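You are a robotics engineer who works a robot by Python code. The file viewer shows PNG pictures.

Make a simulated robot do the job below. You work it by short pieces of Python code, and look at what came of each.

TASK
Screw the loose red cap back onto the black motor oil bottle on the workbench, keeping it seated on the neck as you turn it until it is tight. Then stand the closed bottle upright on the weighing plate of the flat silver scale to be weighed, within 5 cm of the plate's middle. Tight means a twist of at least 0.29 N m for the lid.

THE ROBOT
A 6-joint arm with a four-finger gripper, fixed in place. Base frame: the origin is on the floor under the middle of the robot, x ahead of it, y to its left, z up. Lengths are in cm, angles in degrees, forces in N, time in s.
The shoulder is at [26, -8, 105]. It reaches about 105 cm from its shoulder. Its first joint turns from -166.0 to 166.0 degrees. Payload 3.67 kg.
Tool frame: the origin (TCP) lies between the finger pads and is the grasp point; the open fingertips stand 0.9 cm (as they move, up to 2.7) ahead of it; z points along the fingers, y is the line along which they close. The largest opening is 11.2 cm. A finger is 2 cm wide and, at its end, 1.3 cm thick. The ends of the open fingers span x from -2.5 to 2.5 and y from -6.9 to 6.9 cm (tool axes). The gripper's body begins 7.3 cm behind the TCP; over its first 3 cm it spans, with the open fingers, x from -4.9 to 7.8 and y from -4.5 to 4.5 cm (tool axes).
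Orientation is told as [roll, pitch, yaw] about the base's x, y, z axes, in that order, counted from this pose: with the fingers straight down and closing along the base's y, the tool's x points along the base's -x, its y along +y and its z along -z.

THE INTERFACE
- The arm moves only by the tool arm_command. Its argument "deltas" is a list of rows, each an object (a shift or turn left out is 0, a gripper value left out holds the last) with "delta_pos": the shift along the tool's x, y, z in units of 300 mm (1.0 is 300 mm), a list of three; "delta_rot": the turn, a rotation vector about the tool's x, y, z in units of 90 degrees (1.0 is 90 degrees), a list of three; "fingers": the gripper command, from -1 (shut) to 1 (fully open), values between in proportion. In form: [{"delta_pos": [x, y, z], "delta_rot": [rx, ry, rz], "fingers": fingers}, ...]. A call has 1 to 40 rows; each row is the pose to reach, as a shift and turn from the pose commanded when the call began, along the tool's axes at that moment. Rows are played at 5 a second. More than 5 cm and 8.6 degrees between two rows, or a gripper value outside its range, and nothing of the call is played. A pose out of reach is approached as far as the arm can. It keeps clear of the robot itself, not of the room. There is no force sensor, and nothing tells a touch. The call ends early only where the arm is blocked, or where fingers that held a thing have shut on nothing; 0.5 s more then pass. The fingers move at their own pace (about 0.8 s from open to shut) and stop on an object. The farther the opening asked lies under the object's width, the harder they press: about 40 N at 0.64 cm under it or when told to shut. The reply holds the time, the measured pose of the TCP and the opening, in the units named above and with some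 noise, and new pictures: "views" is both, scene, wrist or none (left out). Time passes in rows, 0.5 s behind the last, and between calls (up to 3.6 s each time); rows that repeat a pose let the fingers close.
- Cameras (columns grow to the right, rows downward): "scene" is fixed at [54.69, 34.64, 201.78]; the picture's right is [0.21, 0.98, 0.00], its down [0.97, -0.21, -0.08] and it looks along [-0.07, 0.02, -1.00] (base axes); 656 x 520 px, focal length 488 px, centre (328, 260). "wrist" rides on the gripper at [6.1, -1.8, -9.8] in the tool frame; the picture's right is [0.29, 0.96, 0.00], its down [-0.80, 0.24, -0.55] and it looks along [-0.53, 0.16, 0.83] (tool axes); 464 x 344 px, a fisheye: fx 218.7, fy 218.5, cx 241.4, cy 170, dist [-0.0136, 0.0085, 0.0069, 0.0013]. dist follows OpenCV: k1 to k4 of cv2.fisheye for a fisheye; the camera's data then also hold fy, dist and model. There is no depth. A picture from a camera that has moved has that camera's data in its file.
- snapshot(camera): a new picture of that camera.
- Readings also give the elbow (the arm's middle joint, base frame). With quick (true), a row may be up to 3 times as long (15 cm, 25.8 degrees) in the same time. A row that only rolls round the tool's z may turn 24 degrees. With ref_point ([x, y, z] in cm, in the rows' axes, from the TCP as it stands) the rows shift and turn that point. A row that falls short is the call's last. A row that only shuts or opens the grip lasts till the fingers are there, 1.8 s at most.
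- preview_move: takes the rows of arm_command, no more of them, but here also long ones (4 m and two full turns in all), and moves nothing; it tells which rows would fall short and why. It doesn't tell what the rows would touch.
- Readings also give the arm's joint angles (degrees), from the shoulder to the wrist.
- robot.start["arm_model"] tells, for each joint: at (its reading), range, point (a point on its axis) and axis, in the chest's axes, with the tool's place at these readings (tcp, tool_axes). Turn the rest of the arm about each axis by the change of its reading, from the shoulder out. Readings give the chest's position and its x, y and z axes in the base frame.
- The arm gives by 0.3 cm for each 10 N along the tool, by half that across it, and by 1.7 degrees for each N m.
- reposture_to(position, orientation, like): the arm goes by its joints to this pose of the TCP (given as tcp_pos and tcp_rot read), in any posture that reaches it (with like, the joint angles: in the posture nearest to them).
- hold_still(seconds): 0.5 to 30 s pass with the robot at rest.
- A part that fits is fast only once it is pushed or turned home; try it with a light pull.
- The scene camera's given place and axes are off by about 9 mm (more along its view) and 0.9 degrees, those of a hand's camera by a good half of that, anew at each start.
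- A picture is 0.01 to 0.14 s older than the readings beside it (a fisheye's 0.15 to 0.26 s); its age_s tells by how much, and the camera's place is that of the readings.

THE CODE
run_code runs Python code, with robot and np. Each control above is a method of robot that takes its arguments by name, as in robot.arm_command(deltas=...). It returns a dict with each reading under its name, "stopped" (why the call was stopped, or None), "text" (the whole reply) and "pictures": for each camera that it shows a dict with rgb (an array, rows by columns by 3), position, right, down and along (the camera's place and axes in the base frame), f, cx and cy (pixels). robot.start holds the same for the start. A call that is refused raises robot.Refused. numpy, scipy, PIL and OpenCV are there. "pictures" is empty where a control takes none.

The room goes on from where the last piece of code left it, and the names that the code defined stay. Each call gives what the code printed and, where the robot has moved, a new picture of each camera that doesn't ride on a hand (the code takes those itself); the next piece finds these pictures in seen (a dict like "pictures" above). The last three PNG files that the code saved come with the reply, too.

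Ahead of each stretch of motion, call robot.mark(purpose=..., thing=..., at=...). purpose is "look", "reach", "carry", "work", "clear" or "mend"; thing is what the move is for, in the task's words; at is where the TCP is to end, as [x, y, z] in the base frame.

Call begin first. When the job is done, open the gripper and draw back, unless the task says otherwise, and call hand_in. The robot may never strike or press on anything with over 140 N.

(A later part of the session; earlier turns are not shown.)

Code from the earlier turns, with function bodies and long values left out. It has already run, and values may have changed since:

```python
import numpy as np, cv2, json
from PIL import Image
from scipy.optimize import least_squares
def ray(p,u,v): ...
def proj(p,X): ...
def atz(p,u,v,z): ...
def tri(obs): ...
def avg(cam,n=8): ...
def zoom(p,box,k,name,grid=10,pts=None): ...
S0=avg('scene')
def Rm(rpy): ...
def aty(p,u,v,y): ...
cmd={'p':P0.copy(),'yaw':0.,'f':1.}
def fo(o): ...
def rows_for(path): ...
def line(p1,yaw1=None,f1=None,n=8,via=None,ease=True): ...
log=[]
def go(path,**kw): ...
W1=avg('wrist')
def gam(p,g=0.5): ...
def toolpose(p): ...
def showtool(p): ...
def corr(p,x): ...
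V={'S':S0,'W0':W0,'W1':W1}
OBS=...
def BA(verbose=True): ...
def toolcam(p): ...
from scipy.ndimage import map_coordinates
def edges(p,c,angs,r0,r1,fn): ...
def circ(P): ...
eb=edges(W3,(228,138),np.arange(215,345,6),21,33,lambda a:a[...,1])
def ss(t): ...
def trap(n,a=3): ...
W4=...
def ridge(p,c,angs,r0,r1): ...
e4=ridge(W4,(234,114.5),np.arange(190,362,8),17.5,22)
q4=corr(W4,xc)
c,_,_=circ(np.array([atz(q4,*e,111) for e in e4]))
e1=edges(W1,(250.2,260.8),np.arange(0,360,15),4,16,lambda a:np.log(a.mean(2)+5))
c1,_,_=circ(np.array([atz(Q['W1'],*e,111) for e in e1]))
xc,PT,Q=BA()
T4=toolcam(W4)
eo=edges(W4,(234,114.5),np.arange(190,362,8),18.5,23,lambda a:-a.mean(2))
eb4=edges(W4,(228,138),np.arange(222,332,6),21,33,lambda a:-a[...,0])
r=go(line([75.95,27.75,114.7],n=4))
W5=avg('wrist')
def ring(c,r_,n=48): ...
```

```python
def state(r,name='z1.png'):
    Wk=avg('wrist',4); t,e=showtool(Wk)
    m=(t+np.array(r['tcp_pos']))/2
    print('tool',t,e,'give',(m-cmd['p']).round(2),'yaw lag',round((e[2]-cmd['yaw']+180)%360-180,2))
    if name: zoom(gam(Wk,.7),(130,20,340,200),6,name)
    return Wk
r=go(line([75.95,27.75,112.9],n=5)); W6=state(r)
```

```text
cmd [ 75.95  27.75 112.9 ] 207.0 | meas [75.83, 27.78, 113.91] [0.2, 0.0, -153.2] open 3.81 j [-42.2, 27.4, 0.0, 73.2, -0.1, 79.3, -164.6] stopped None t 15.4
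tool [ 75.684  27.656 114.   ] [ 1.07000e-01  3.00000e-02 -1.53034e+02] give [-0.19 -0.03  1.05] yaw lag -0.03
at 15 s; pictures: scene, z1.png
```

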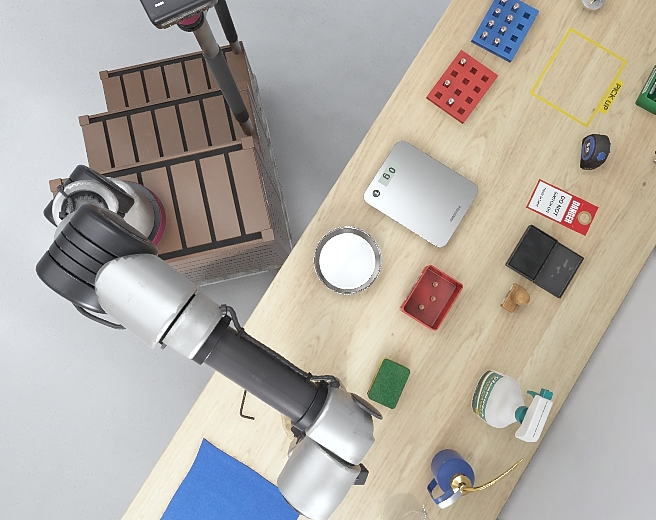

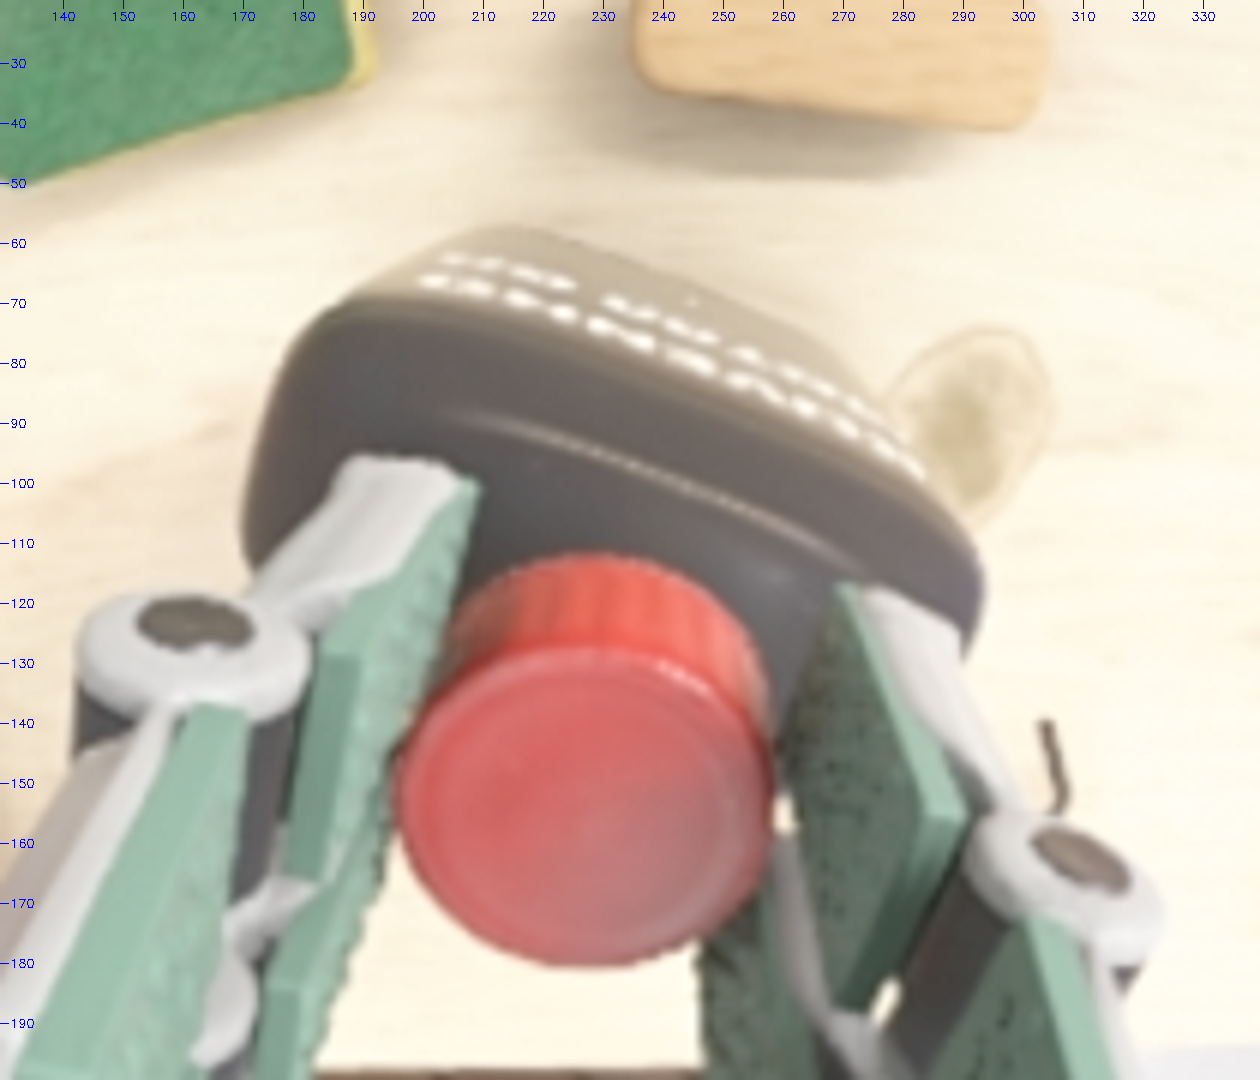

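```python
def ortho(p,z,c,half,res=20,ang=0):
    n=int(2*half*res); g=(np.arange(n)-n/2+.5)/res
    a,b=np.meshgrid(g,-g); ca,sa=np.cos(np.radians(ang)),np.sin(np.radians(ang))
    X=np.stack([c[0]+a*ca-b*sa,c[1]+a*sa+b*ca,0*a+z],-1).reshape(-1,3)
    uv=proj(p,X).reshape(n,n,2).astype(np.float32)
    return cv2.remap(p['rgb'],uv[...,0],uv[...,1],cv2.INTER_CUBIC)
def shift(pa,pb,box):
    x0,y0,x1,y1=box
    a=pa['rgb'].astype(np.float32).mean(2); b=pb['rgb'].astype(np.float32).mean(2)
    M=np.array([[1,0,x0],[0,1,y0]],np.float32)
    cc,M=cv2.findTransformECC(a[y0:y1,x0:x1],b,M,cv2.MOTION_AFFINE,(3,200,1e-6),None,1)
    c=np.array([(x1-x0-1)/2,(y1-y0-1)/2,1]); return c[:2]+[x0,y0],M@c,cc
print('cap',shift(W5,W6,(212,106,250,186)))
for nm,p in (('W4',W4),('W5',W5),('W6',W6)):
    T=toolcam(p); zt=toolpose(p)[0][2]
    c0=proj(T,[0,0,zt-105])[0]
    l=edges(p,c0,np.arange(190,216,5),40,75,lambda a:a.mean(2)); rr=edges(p,c0,np.arange(-5,21,5),40,75,lambda a:a.mean(2))
    L=np.array([atz(T,*e,zt-105.5) for e in l]); Rr=np.array([atz(T,*e,zt-105.5) for e in rr])
    print(nm,c0.round(1),L[:,:2].round(2).tolist(),Rr[:,:2].round(2).tolist())
Image.fromarray(np.hstack([ortho(gam(corr(p,xc),.7),106,(75.75,27.7),8,30,ang=114) for p in (W4,W5,W6)])).save('z1.png')
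```

```text
cap (array([230.5, 145.5]), array([230.39625715, 145.69988052]), 0.9979747069831792)
W4 [233.7  98.8] [[-0.28, -5.52], [0.22, -5.5], [0.71, -5.45], [1.21, -5.41], [1.69, -5.32], [2.18, -5.25]] [[2.24, 4.88], [1.85, 5.26], [1.41, 5.61], [0.88, 5.71], [0.34, 5.71], [-0.19, 5.66]]
W5 [232.5 109. ] [[-0.25, -5.63], [0.27, -5.59], [0.77, -5.57], [1.27, -5.5], [1.77, -5.42], [2.24, -5.26]] [[2.18, 4.68], [1.83, 5.11], [1.37, 5.38], [0.87, 5.56], [0.35, 5.59], [-0.11, 3.97]]
W6 [232.1 112.2] [[-0.24, -5.63], [0.28, -5.62], [0.79, -5.59], [1.29, -5.53], [1.79, -5.44], [2.27, -5.29]] [[2.18, 4.66], [1.82, 5.08], [1.37, 5.37], [0.87, 5.51], [0.34, 5.54], [-0.11, 3.97]]
at 15 s; pictures: z1.png
```

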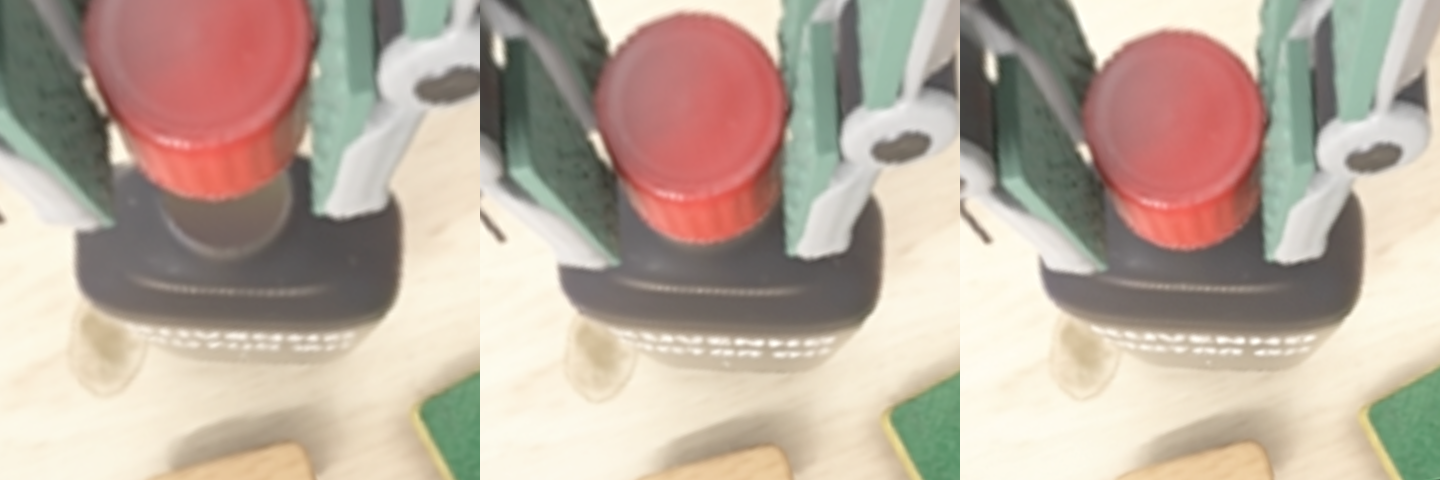

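```python
robot.mark(purpose='work',thing='red cap',at=[75.95,27.75,113.5])
def turn(dyaw,z1,n,zfast=None,xy=None):
    p0=cmd['p'].copy(); y0=cmd['yaw']; out=[]
    xy=p0[:2] if xy is None else np.array(xy)
    for i,t in enumerate(trap(n,2)):
        tz=t if zfast is None else min(1,(i+1)/zfast)
        out.append((np.r_[p0[:2]+(xy-p0[:2])*tz,p0[2]+(z1-p0[2])*tz],y0+dyaw*t,cmd['f']))
    return out
r=go(turn(-90,113.35,12,zfast=2)); W7=state(r)
zoom(W7,(0,0,464,344),3,'w.png',grid=20)
```

```text
cmd [ 75.95  27.75 113.35] 117.0 | meas [75.83, 27.69, 113.92] [0.2, 0.1, 117.2] open 3.81 j [-42.1, 27.5, 0.0, 73.2, -0.1, 79.5, -75.2] stopped None t 18.1
tool [ 75.702  27.715 113.882] [  0.242   0.151 117.376] give [-0.18 -0.05  0.55] yaw lag 0.38
at 18 s; pictures: scene, z1.png, w.png
```

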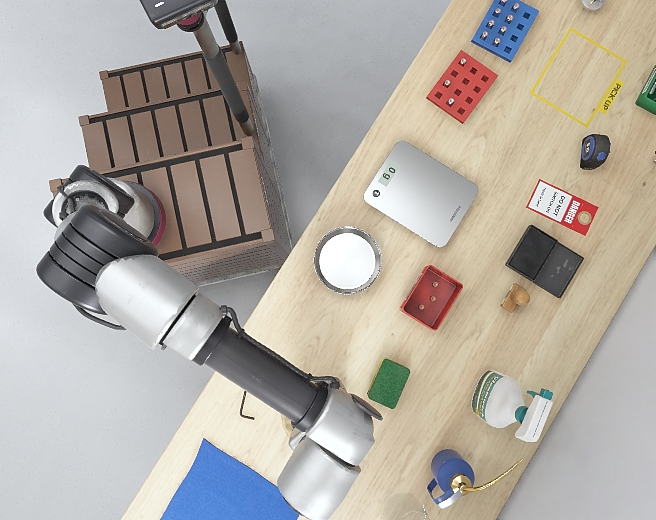

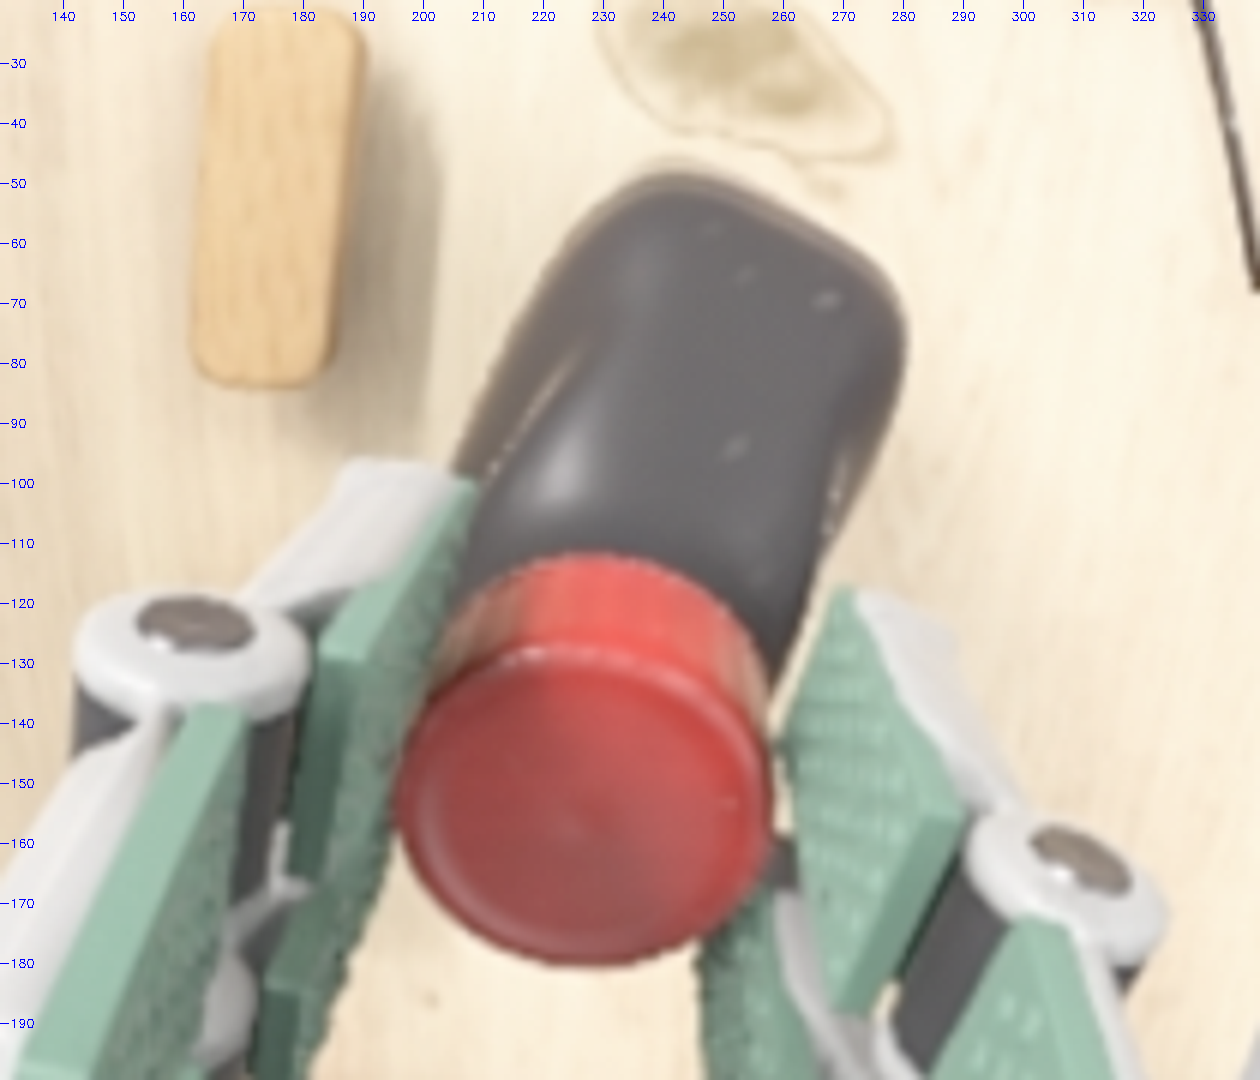

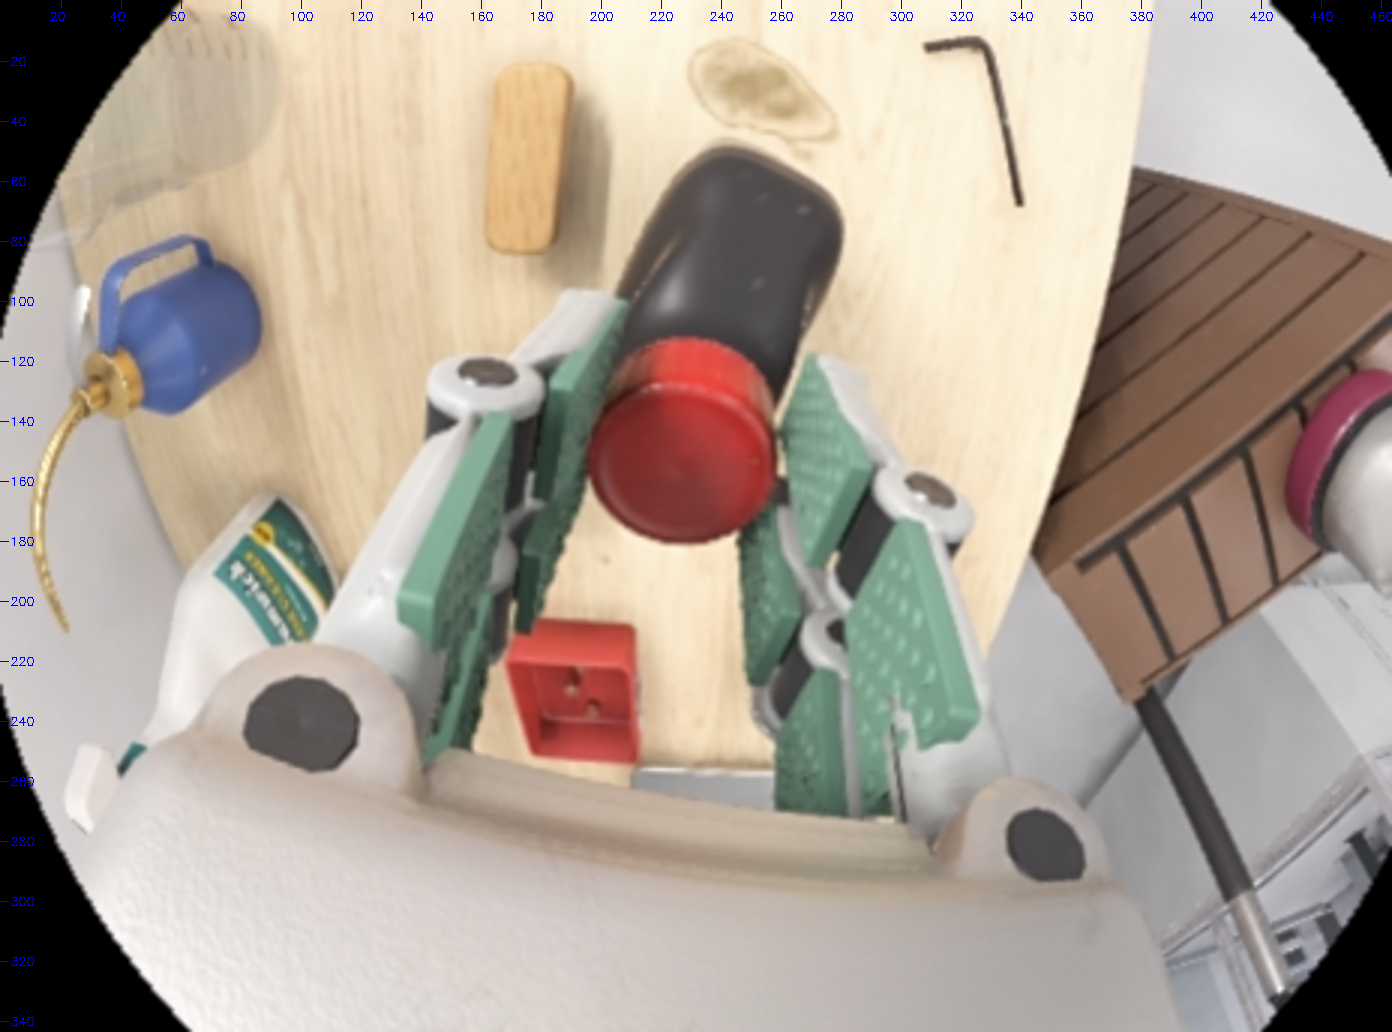

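```python
def outline(p,zs=105.):
    q=corr(p,xc); t,Rt=toolpose(p); c0=proj(q,[t[0],t[1],zs])[0]
    im=p['rgb'].astype(float).mean(2); pts=[]
    poly=np.array([(0,343),(140,118),(170,114),(183,93),(204,93),(213,99),(213,110),(245,110),(256,124),(258,137),(262,130),(267,114),(280,115),(292,124),(300,150),(463,343)],np.int32)
    for a in np.radians(np.arange(160,400,3)):
        rr=np.arange(20,80,.1); u,v=c0[0]+rr*np.cos(a),c0[1]+rr*np.sin(a)
        g=np.gradient(map_coordinates(im,[v,u],order=3)); 
        i=np.argmax(g)
        if cv2.pointPolygonTest(poly,(float(u[i]),float(v[i])),False)<0 and g[i]>3: pts.append((u[i],v[i]))
    pts=np.array(pts); return pts,np.array([atz(q,*e,zs) for e in pts])[:,:2]-t[:2],q['position'][:2]-t[:2]
def se(P,c,yaw,a,b,n):
    ca,sa=np.cos(np.radians(yaw)),np.sin(np.radians(yaw)); d=P-c; x=d[:,0]*ca+d[:,1]*sa; y=-d[:,0]*sa+d[:,1]*ca
    k=(np.abs(x/a)**n+np.abs(y/b)**n)**(1/n); return np.hypot(x,y)*(1-1/k)
def fitb(p,shape=None,yaw0=114):
    pts,P,cc=outline(p)
    if shape is None: so=least_squares(lambda x:se(P,x[:2],*x[2:]),[0,0,yaw0,5.7,3,4],loss='cauchy',f_scale=.05)
    else: so=least_squares(lambda x:se(P,x[:2],x[2],*shape),[0,0,yaw0],loss='cauchy',f_scale=.05)
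    return so.x.round(2),int((np.abs(so.fun)<.08).sum()),len(P)
for nm,p in (('W5',W5),('W6',W6),('W7',W7)): print(nm,fitb(p))
zoom(gam(W7,.7),(130,20,340,200),6,'z1.png',pts=outline(W7)[0])
Image.fromarray(np.hstack([ortho(gam(corr(p,xc),.7),105,(75.75,27.7),8,30,ang=114) for p in (S0,W6,W7)])).save('z2.png')
```

```text
W5 (array([-2.0000e-02, -1.0000e-02,  1.1092e+02,  5.7000e+00,  3.1100e+00,
        3.6000e+00]), 50, 63)
W6 (array([-6.0000e-02,  1.0000e-02,  1.1081e+02,  5.6900e+00,  3.1700e+00,
        3.5800e+00]), 47, 62)
W7 (array([ 6.0000e-02, -4.6000e-01,  1.1047e+02,  5.3800e+00,  2.8500e+00,
        3.5800e+00]), 50, 61)
at 18 s; pictures: z1.png, z2.png
```

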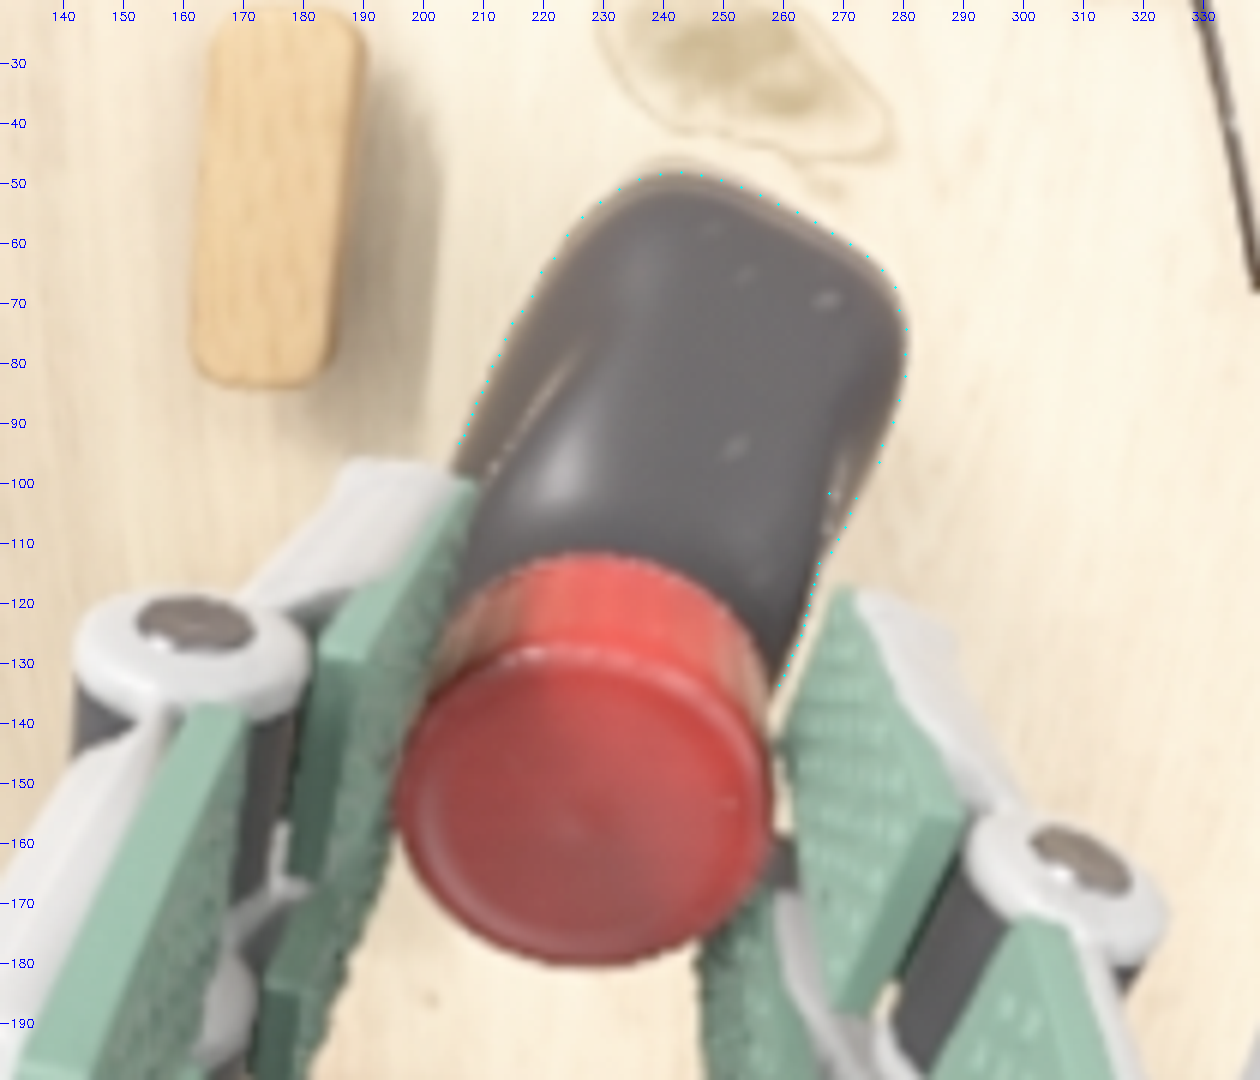

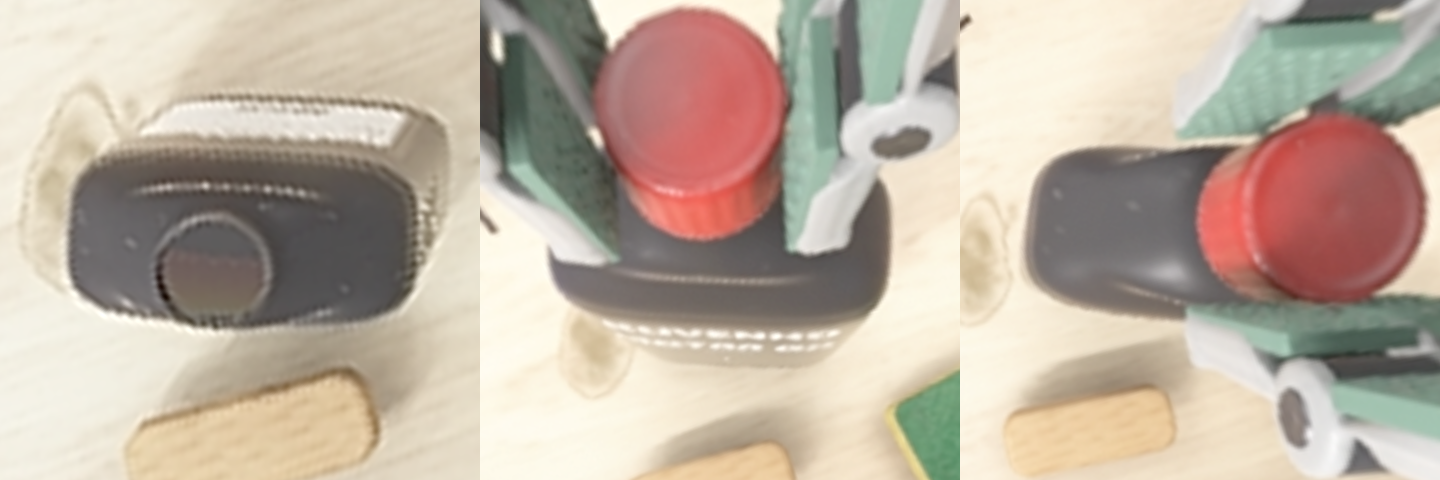

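```python
for d,r_ in log: print(d['p'].round(2),d['yaw'],r_['tcp_pos'],r_['tcp_rot'],r_['joint angles'],r_['elbow'],r_['chest position'])
zoom(W7,(220,0,380,90),8,'z1.png')
Image.fromarray(np.hstack([ortho(corr(p,xc),90,(78,20),22,10,ang=114) for p in (W1,W6,W7)])).save('z2.png')
zoom(gam(W1,.5),(220,225,285,280),18,'w.png',grid=5,pts=np.vstack([proj(Q['W1'],ring([75.72,27.69,z],1.73)) for z in (110.94,109.44)]))
```

```text
[ 65.  16. 115.] 24.0 [65.0, 15.95, 115.07] [0.1, 0.1, 24.2] [-40.4, 5.6, 0.0, 102.6, 0.1, 71.9, 16.2] [32.18, -2.82, 146.6] [26.14, -0.05, 104.83]
[ 67.1  20.3 100. ] 24.0 [66.94, 20.33, 100.15] [-0.2, 0.1, 24.2] [-42.8, 18.4, 0.0, 109.7, -0.2, 52.1, 18.8] [38.49, 3.83, 144.15] [26.14, 0.08, 104.95]
[67.2  20.5  93.05] 24 [67.16, 20.43, 93.4] [0.3, 0.0, 24.2] [-42.6, 24.0, 0.0, 113.4, 0.2, 42.4, 18.3] [41.59, 6.15, 141.99] [26.14, 0.08, 104.95]
[ 75.7   27.75 118.5 ] 207.0 [75.59, 27.81, 118.51] [0.1, 0.0, -153.2] [-42.3, 26.8, 0.0, 67.0, 0.0, 86.0, -164.5] [42.82, 7.23, 140.92] [26.15, 0.1, 104.94]
[ 75.95  27.75 114.7 ] 207.0 [75.86, 27.64, 114.91] [0.1, 0.1, -153.2] [-42.2, 27.1, 0.0, 72.2, 0.0, 80.5, -164.6] [43.04, 7.5, 141.1] [26.15, 0.1, 104.94]
[ 75.95  27.75 112.9 ] 207.0 [75.83, 27.78, 113.91] [0.2, 0.0, -153.2] [-42.2, 27.4, 0.0, 73.2, -0.1, 79.3, -164.6] [43.05, 7.59, 140.73] [26.09, 0.08, 104.96]
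[ 75.95  27.75 113.35] 117.0 [75.83, 27.69, 113.92] [0.2, 0.1, 117.2] [-42.1, 27.5, 0.0, 73.2, -0.1, 79.5, -75.2] [43.05, 7.59, 140.73] [26.13, 0.07, 104.95]
at 18 s; pictures: z1.png, z2.png, w.png
```

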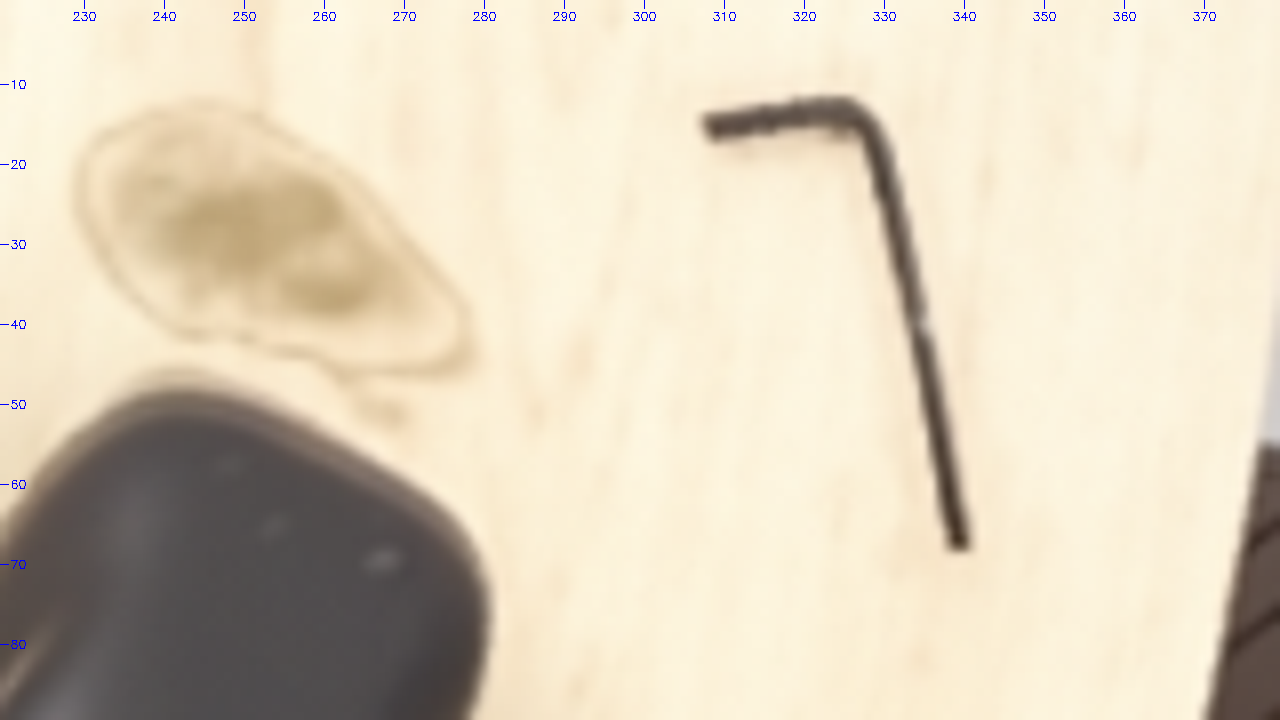

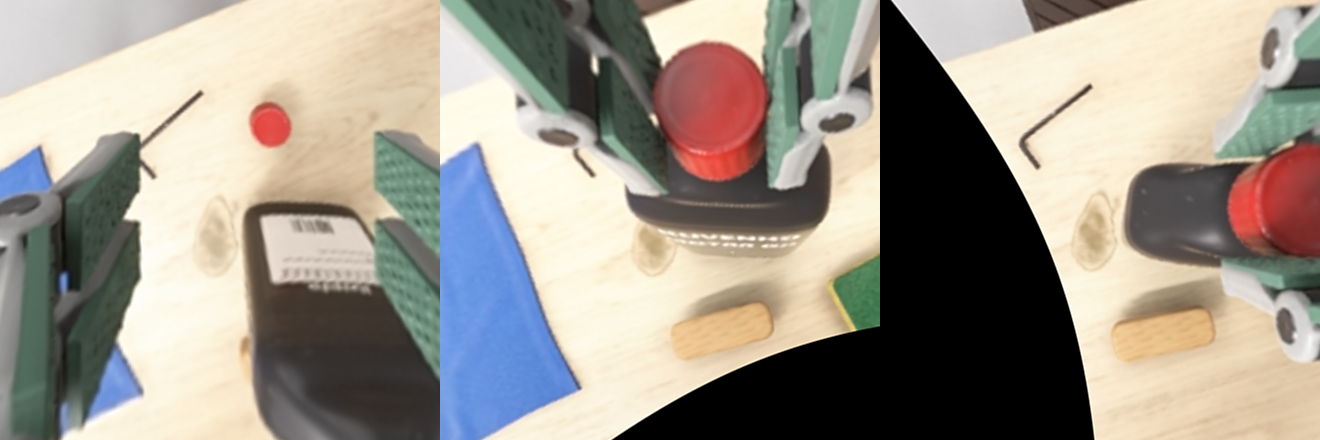

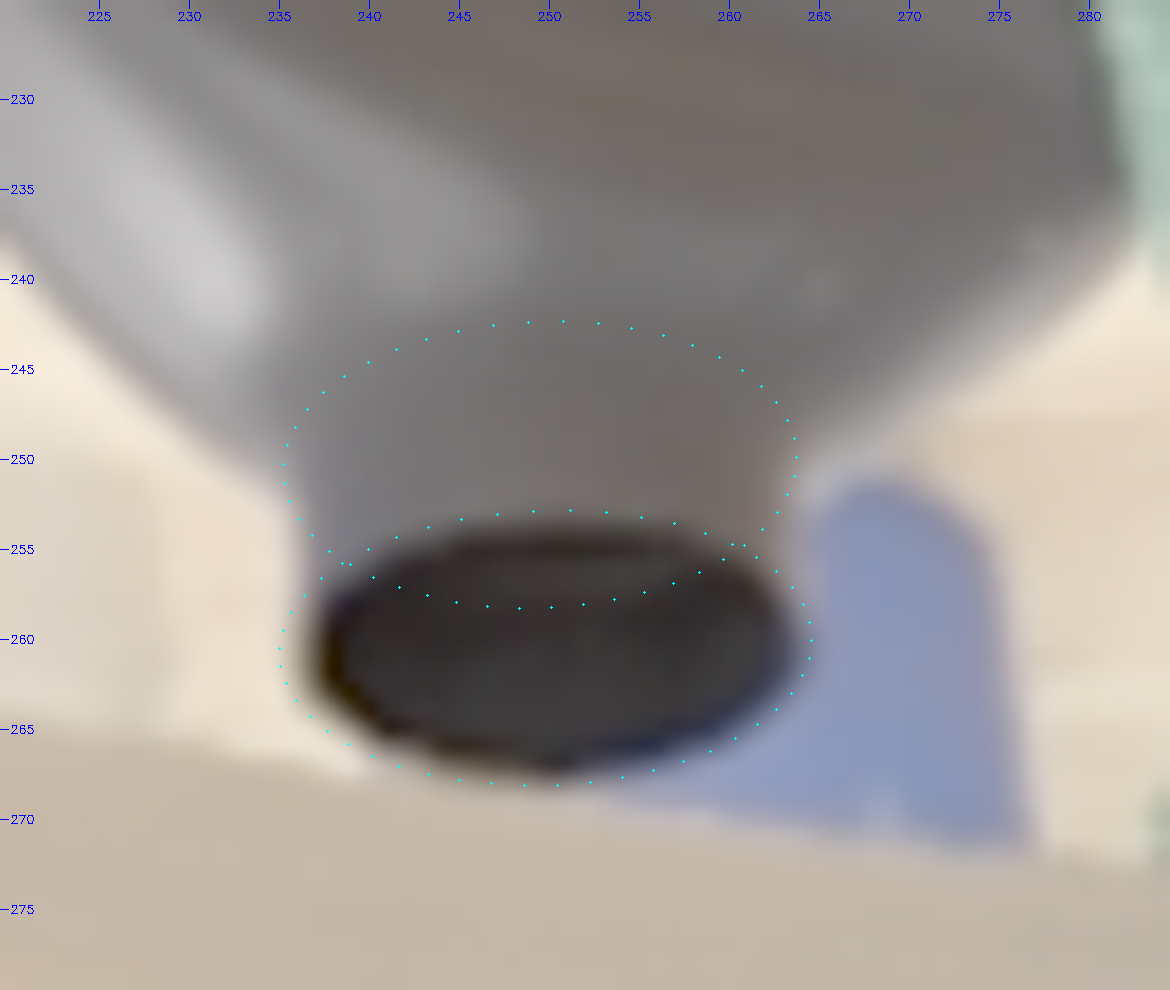

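```python
robot.mark(purpose='work',thing='red cap',at=[75.9,27.75,113.6])
r=go(turn(-180,113.1,14,xy=[75.9,27.74])); W8=state(r)
print(fitb(W8), r['elbow'])
print('cap',shift(W6,W8,(212,106,250,186)))
```

```text
cmd [ 75.9   27.74 113.1 ] -63.0 | meas [75.84, 27.75, 113.72] [0.0, 0.0, -62.9] open 3.81 j [-42.2, 27.4, 0.0, 73.6, -0.1, 78.9, 105.1] stopped None t 21.4
tool [ 75.825  27.722 113.685] [ 4.7000e-02 -1.2700e-01 -6.2811e+01] give [-0.07 -0.    0.6 ] yaw lag 0.19
(array([-0.26,  1.66, 95.48,  4.09,  2.82,  3.43]), 33, 36) [43.05, 7.59, 140.73]
cap (array([230.5, 145.5]), array([229.61018194, 145.14101817]), 0.8837681539843478)
at 21 s; pictures: scene, z1.png
```

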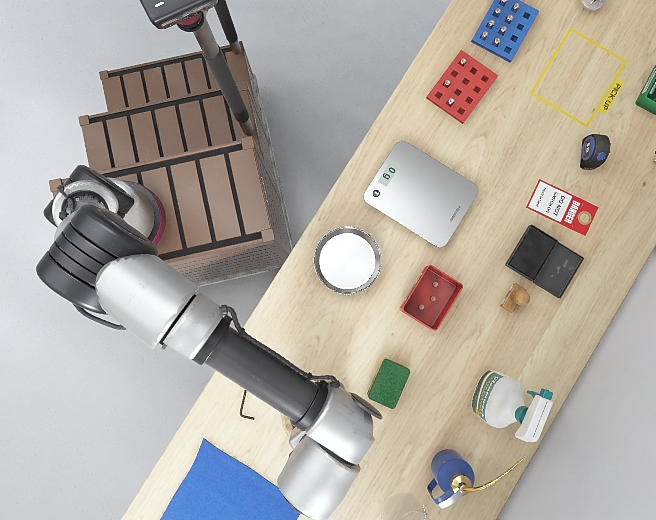

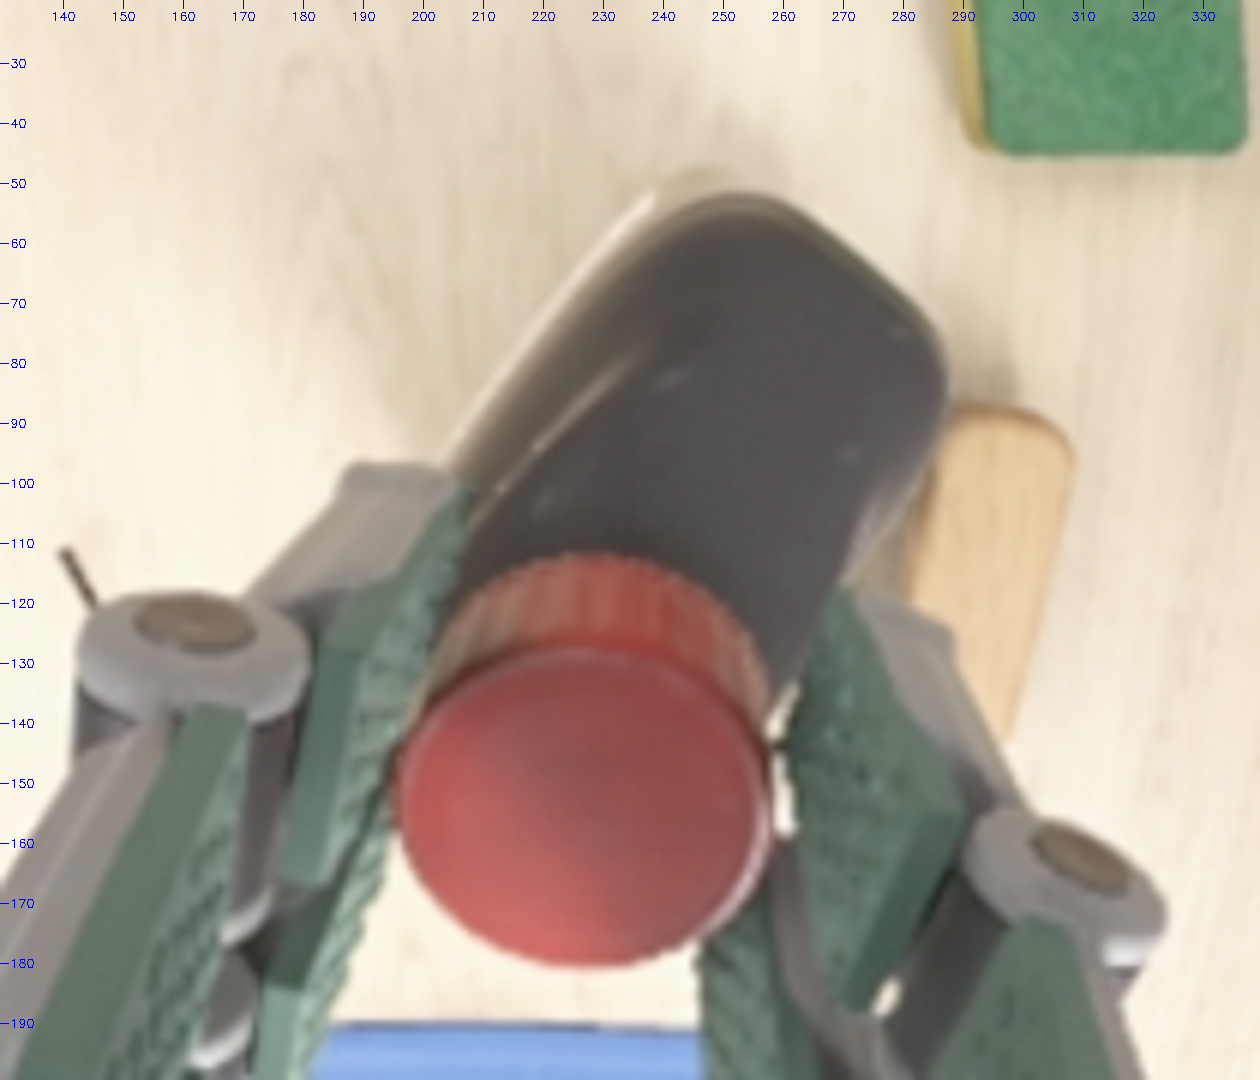

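```python
robot.mark(purpose='work',thing='red cap',at=[75.9,27.75,113.6])
p=np.array([75.9,27.74,112.3])
path=[(np.array([75.9,27.74,112.7]),-63,-1.),(p,-64,-1.)]+[(p,-64-4*i,-1.) for i in range(1,7)]
r=go(path); W9=state(r)
def head(p):
    pts,P,cc=outline(p,104.2)
    so=least_squares(lambda x:se(P,x[:2],x[2],5.85,3.0,3.58),[0,0,cmd['yaw']+170],loss='cauchy',f_scale=.1); return so.x.round(2),int((np.abs(so.fun)<.1).sum()),len(P)
print(head(W7),head(W8),head(W9))
Image.fromarray(np.hstack([ortho(gam(corr(p,xc),.7),104.2,(75.75,27.7),8,30,ang=111) for p in (W7,W8,W9)])).save('z2.png')
```

```text
cmd [ 75.9   27.74 112.3 ] -88 | meas [75.87, 27.63, 113.63] [0.4, -0.1, -87.0] open 3.81 j [-42.1, 27.4, 0.0, 73.8, -0.2, 78.6, 129.3] stopped None t 23.3
tool [ 75.828  27.564 113.676] [ 2.8000e-01 -6.0000e-02 -8.7085e+01] give [-0.05 -0.14  1.35] yaw lag 0.92
(array([-2.2000e-01, -5.0000e-02,  1.1078e+02]), 54, 62) (array([ 1.50e-01, -4.00e-02,  9.82e+01]), 34, 42) (array([ 2.300e-01, -6.000e-02,  8.373e+01]), 37, 50)
at 23 s; pictures: scene, z1.png, z2.png
```

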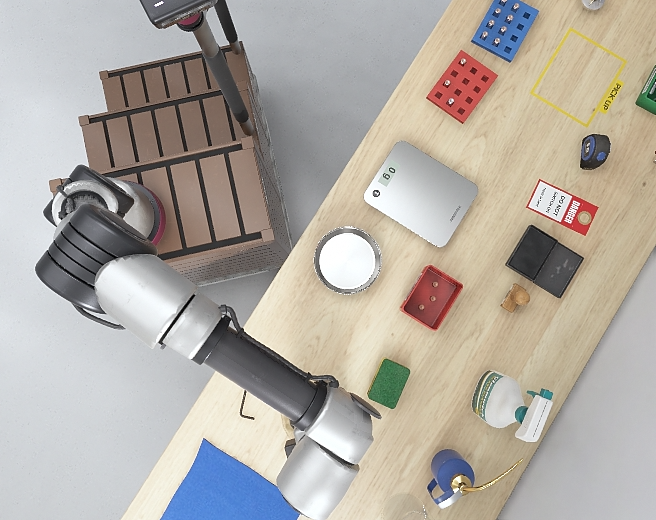

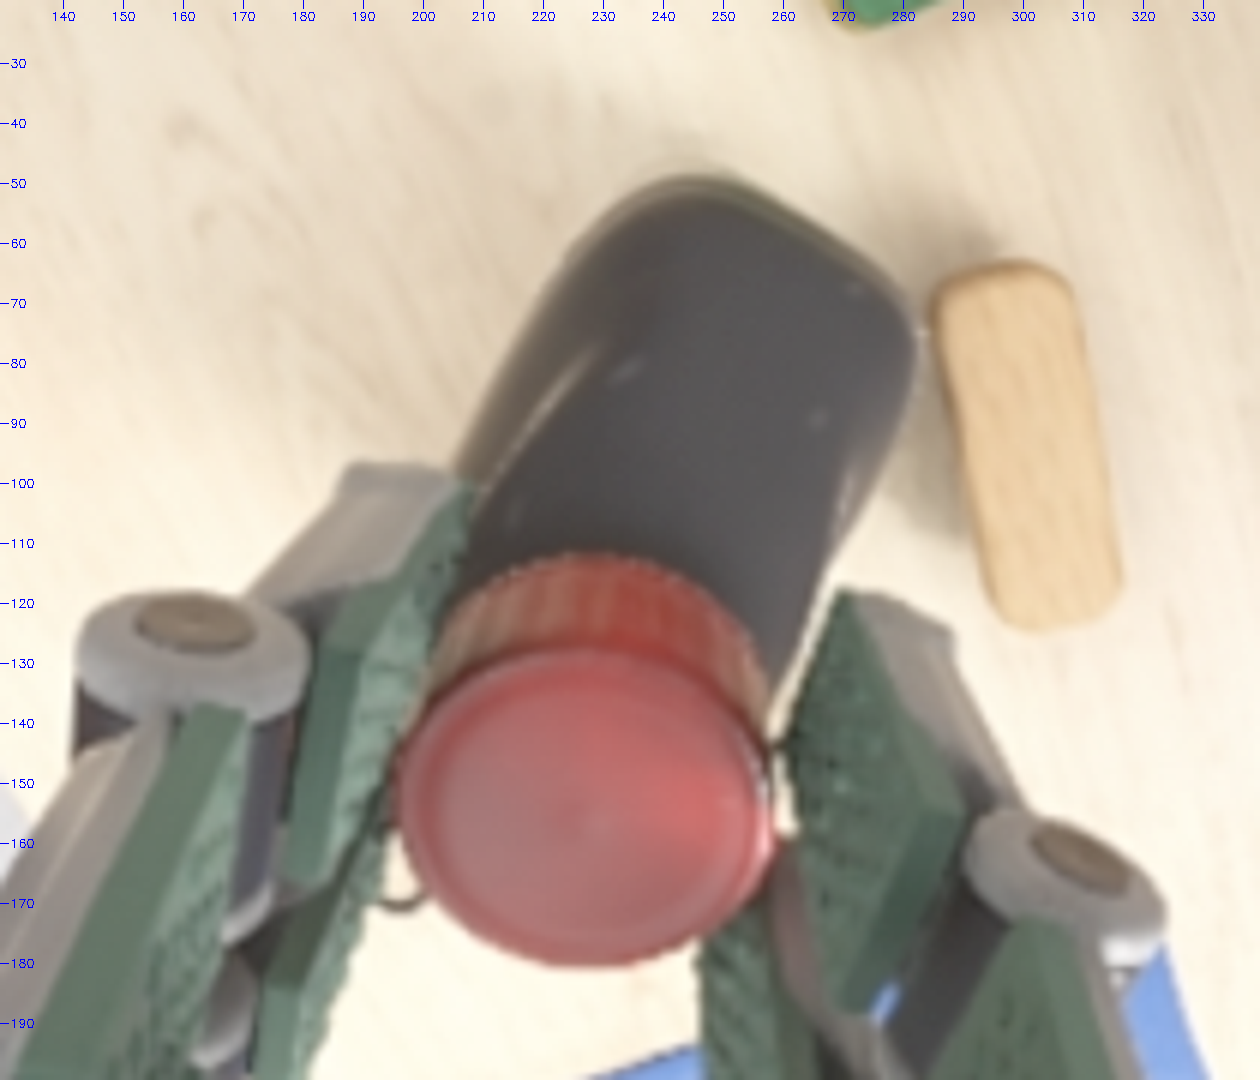

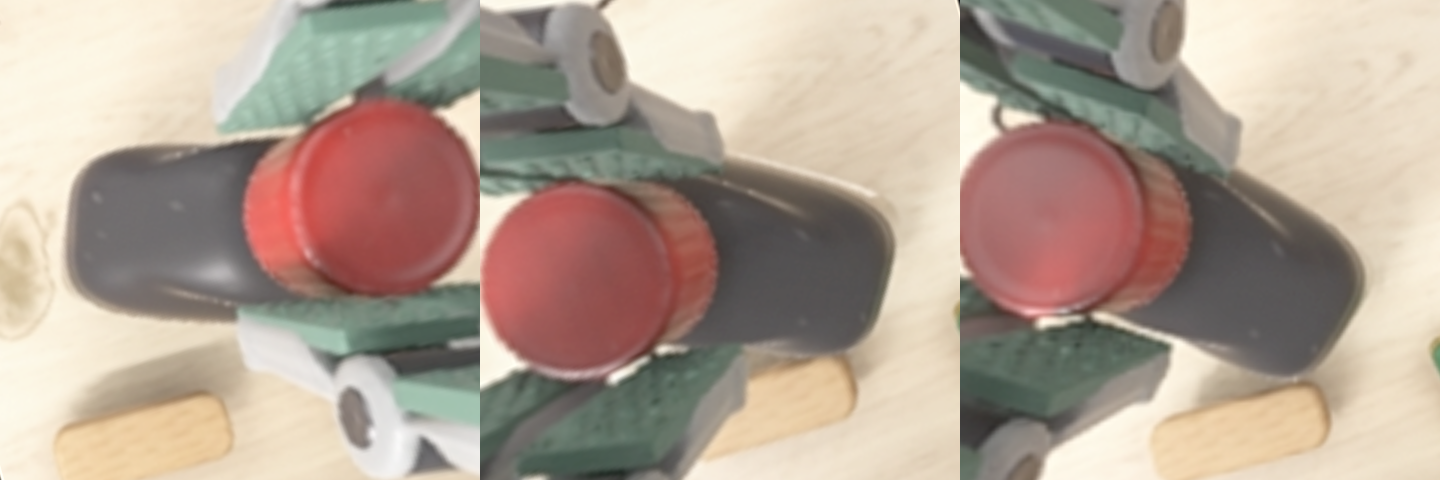

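```python
for z in (91.5,92): print('scale centre',atz(Q['S'],420.3,193.5,z))
print('tin',tri([(Q['S'],347.5,260),(Q['W4'],102.5,148.5),(Q['W1'],402,110.5)]))
robot.mark(purpose='carry',thing='closed motor oil bottle',at=[35.8,60.0,115.4])
r=go(line([75.9,27.74,117],-87,n=6)); W10=state(r)
print(shift(W9,W10,(212,106,250,186)))
zoom(W10,(0,0,464,344),3,'w.png',grid=20)
```

```text
scale centre [35.63469316 59.94532396 91.5       ]
scale centre [35.7209735  59.82757862 92.        ]
tin (array([46.8477219 , 40.22610169, 92.85763168]), [0.14, 0.04, 0.15])
cmd [ 75.9   27.74 117.  ] -87.0 | meas [75.8, 27.74, 117.11] [-0.1, -0.1, -87.1] open 3.81 j [-42.2, 27.1, 0.0, 68.8, 0.0, 84.0, 129.3] stopped None t 25.1
tool [ 75.862  27.822 117.234] [-5.1000e-02  3.9000e-02 -8.6974e+01] give [-0.07  0.04  0.17] yaw lag 0.03
(array([230.5, 145.5]), array([230.44006816, 145.6199294 ]), 0.9975713591858635)
at 25 s; pictures: scene, z1.png, w.png
```

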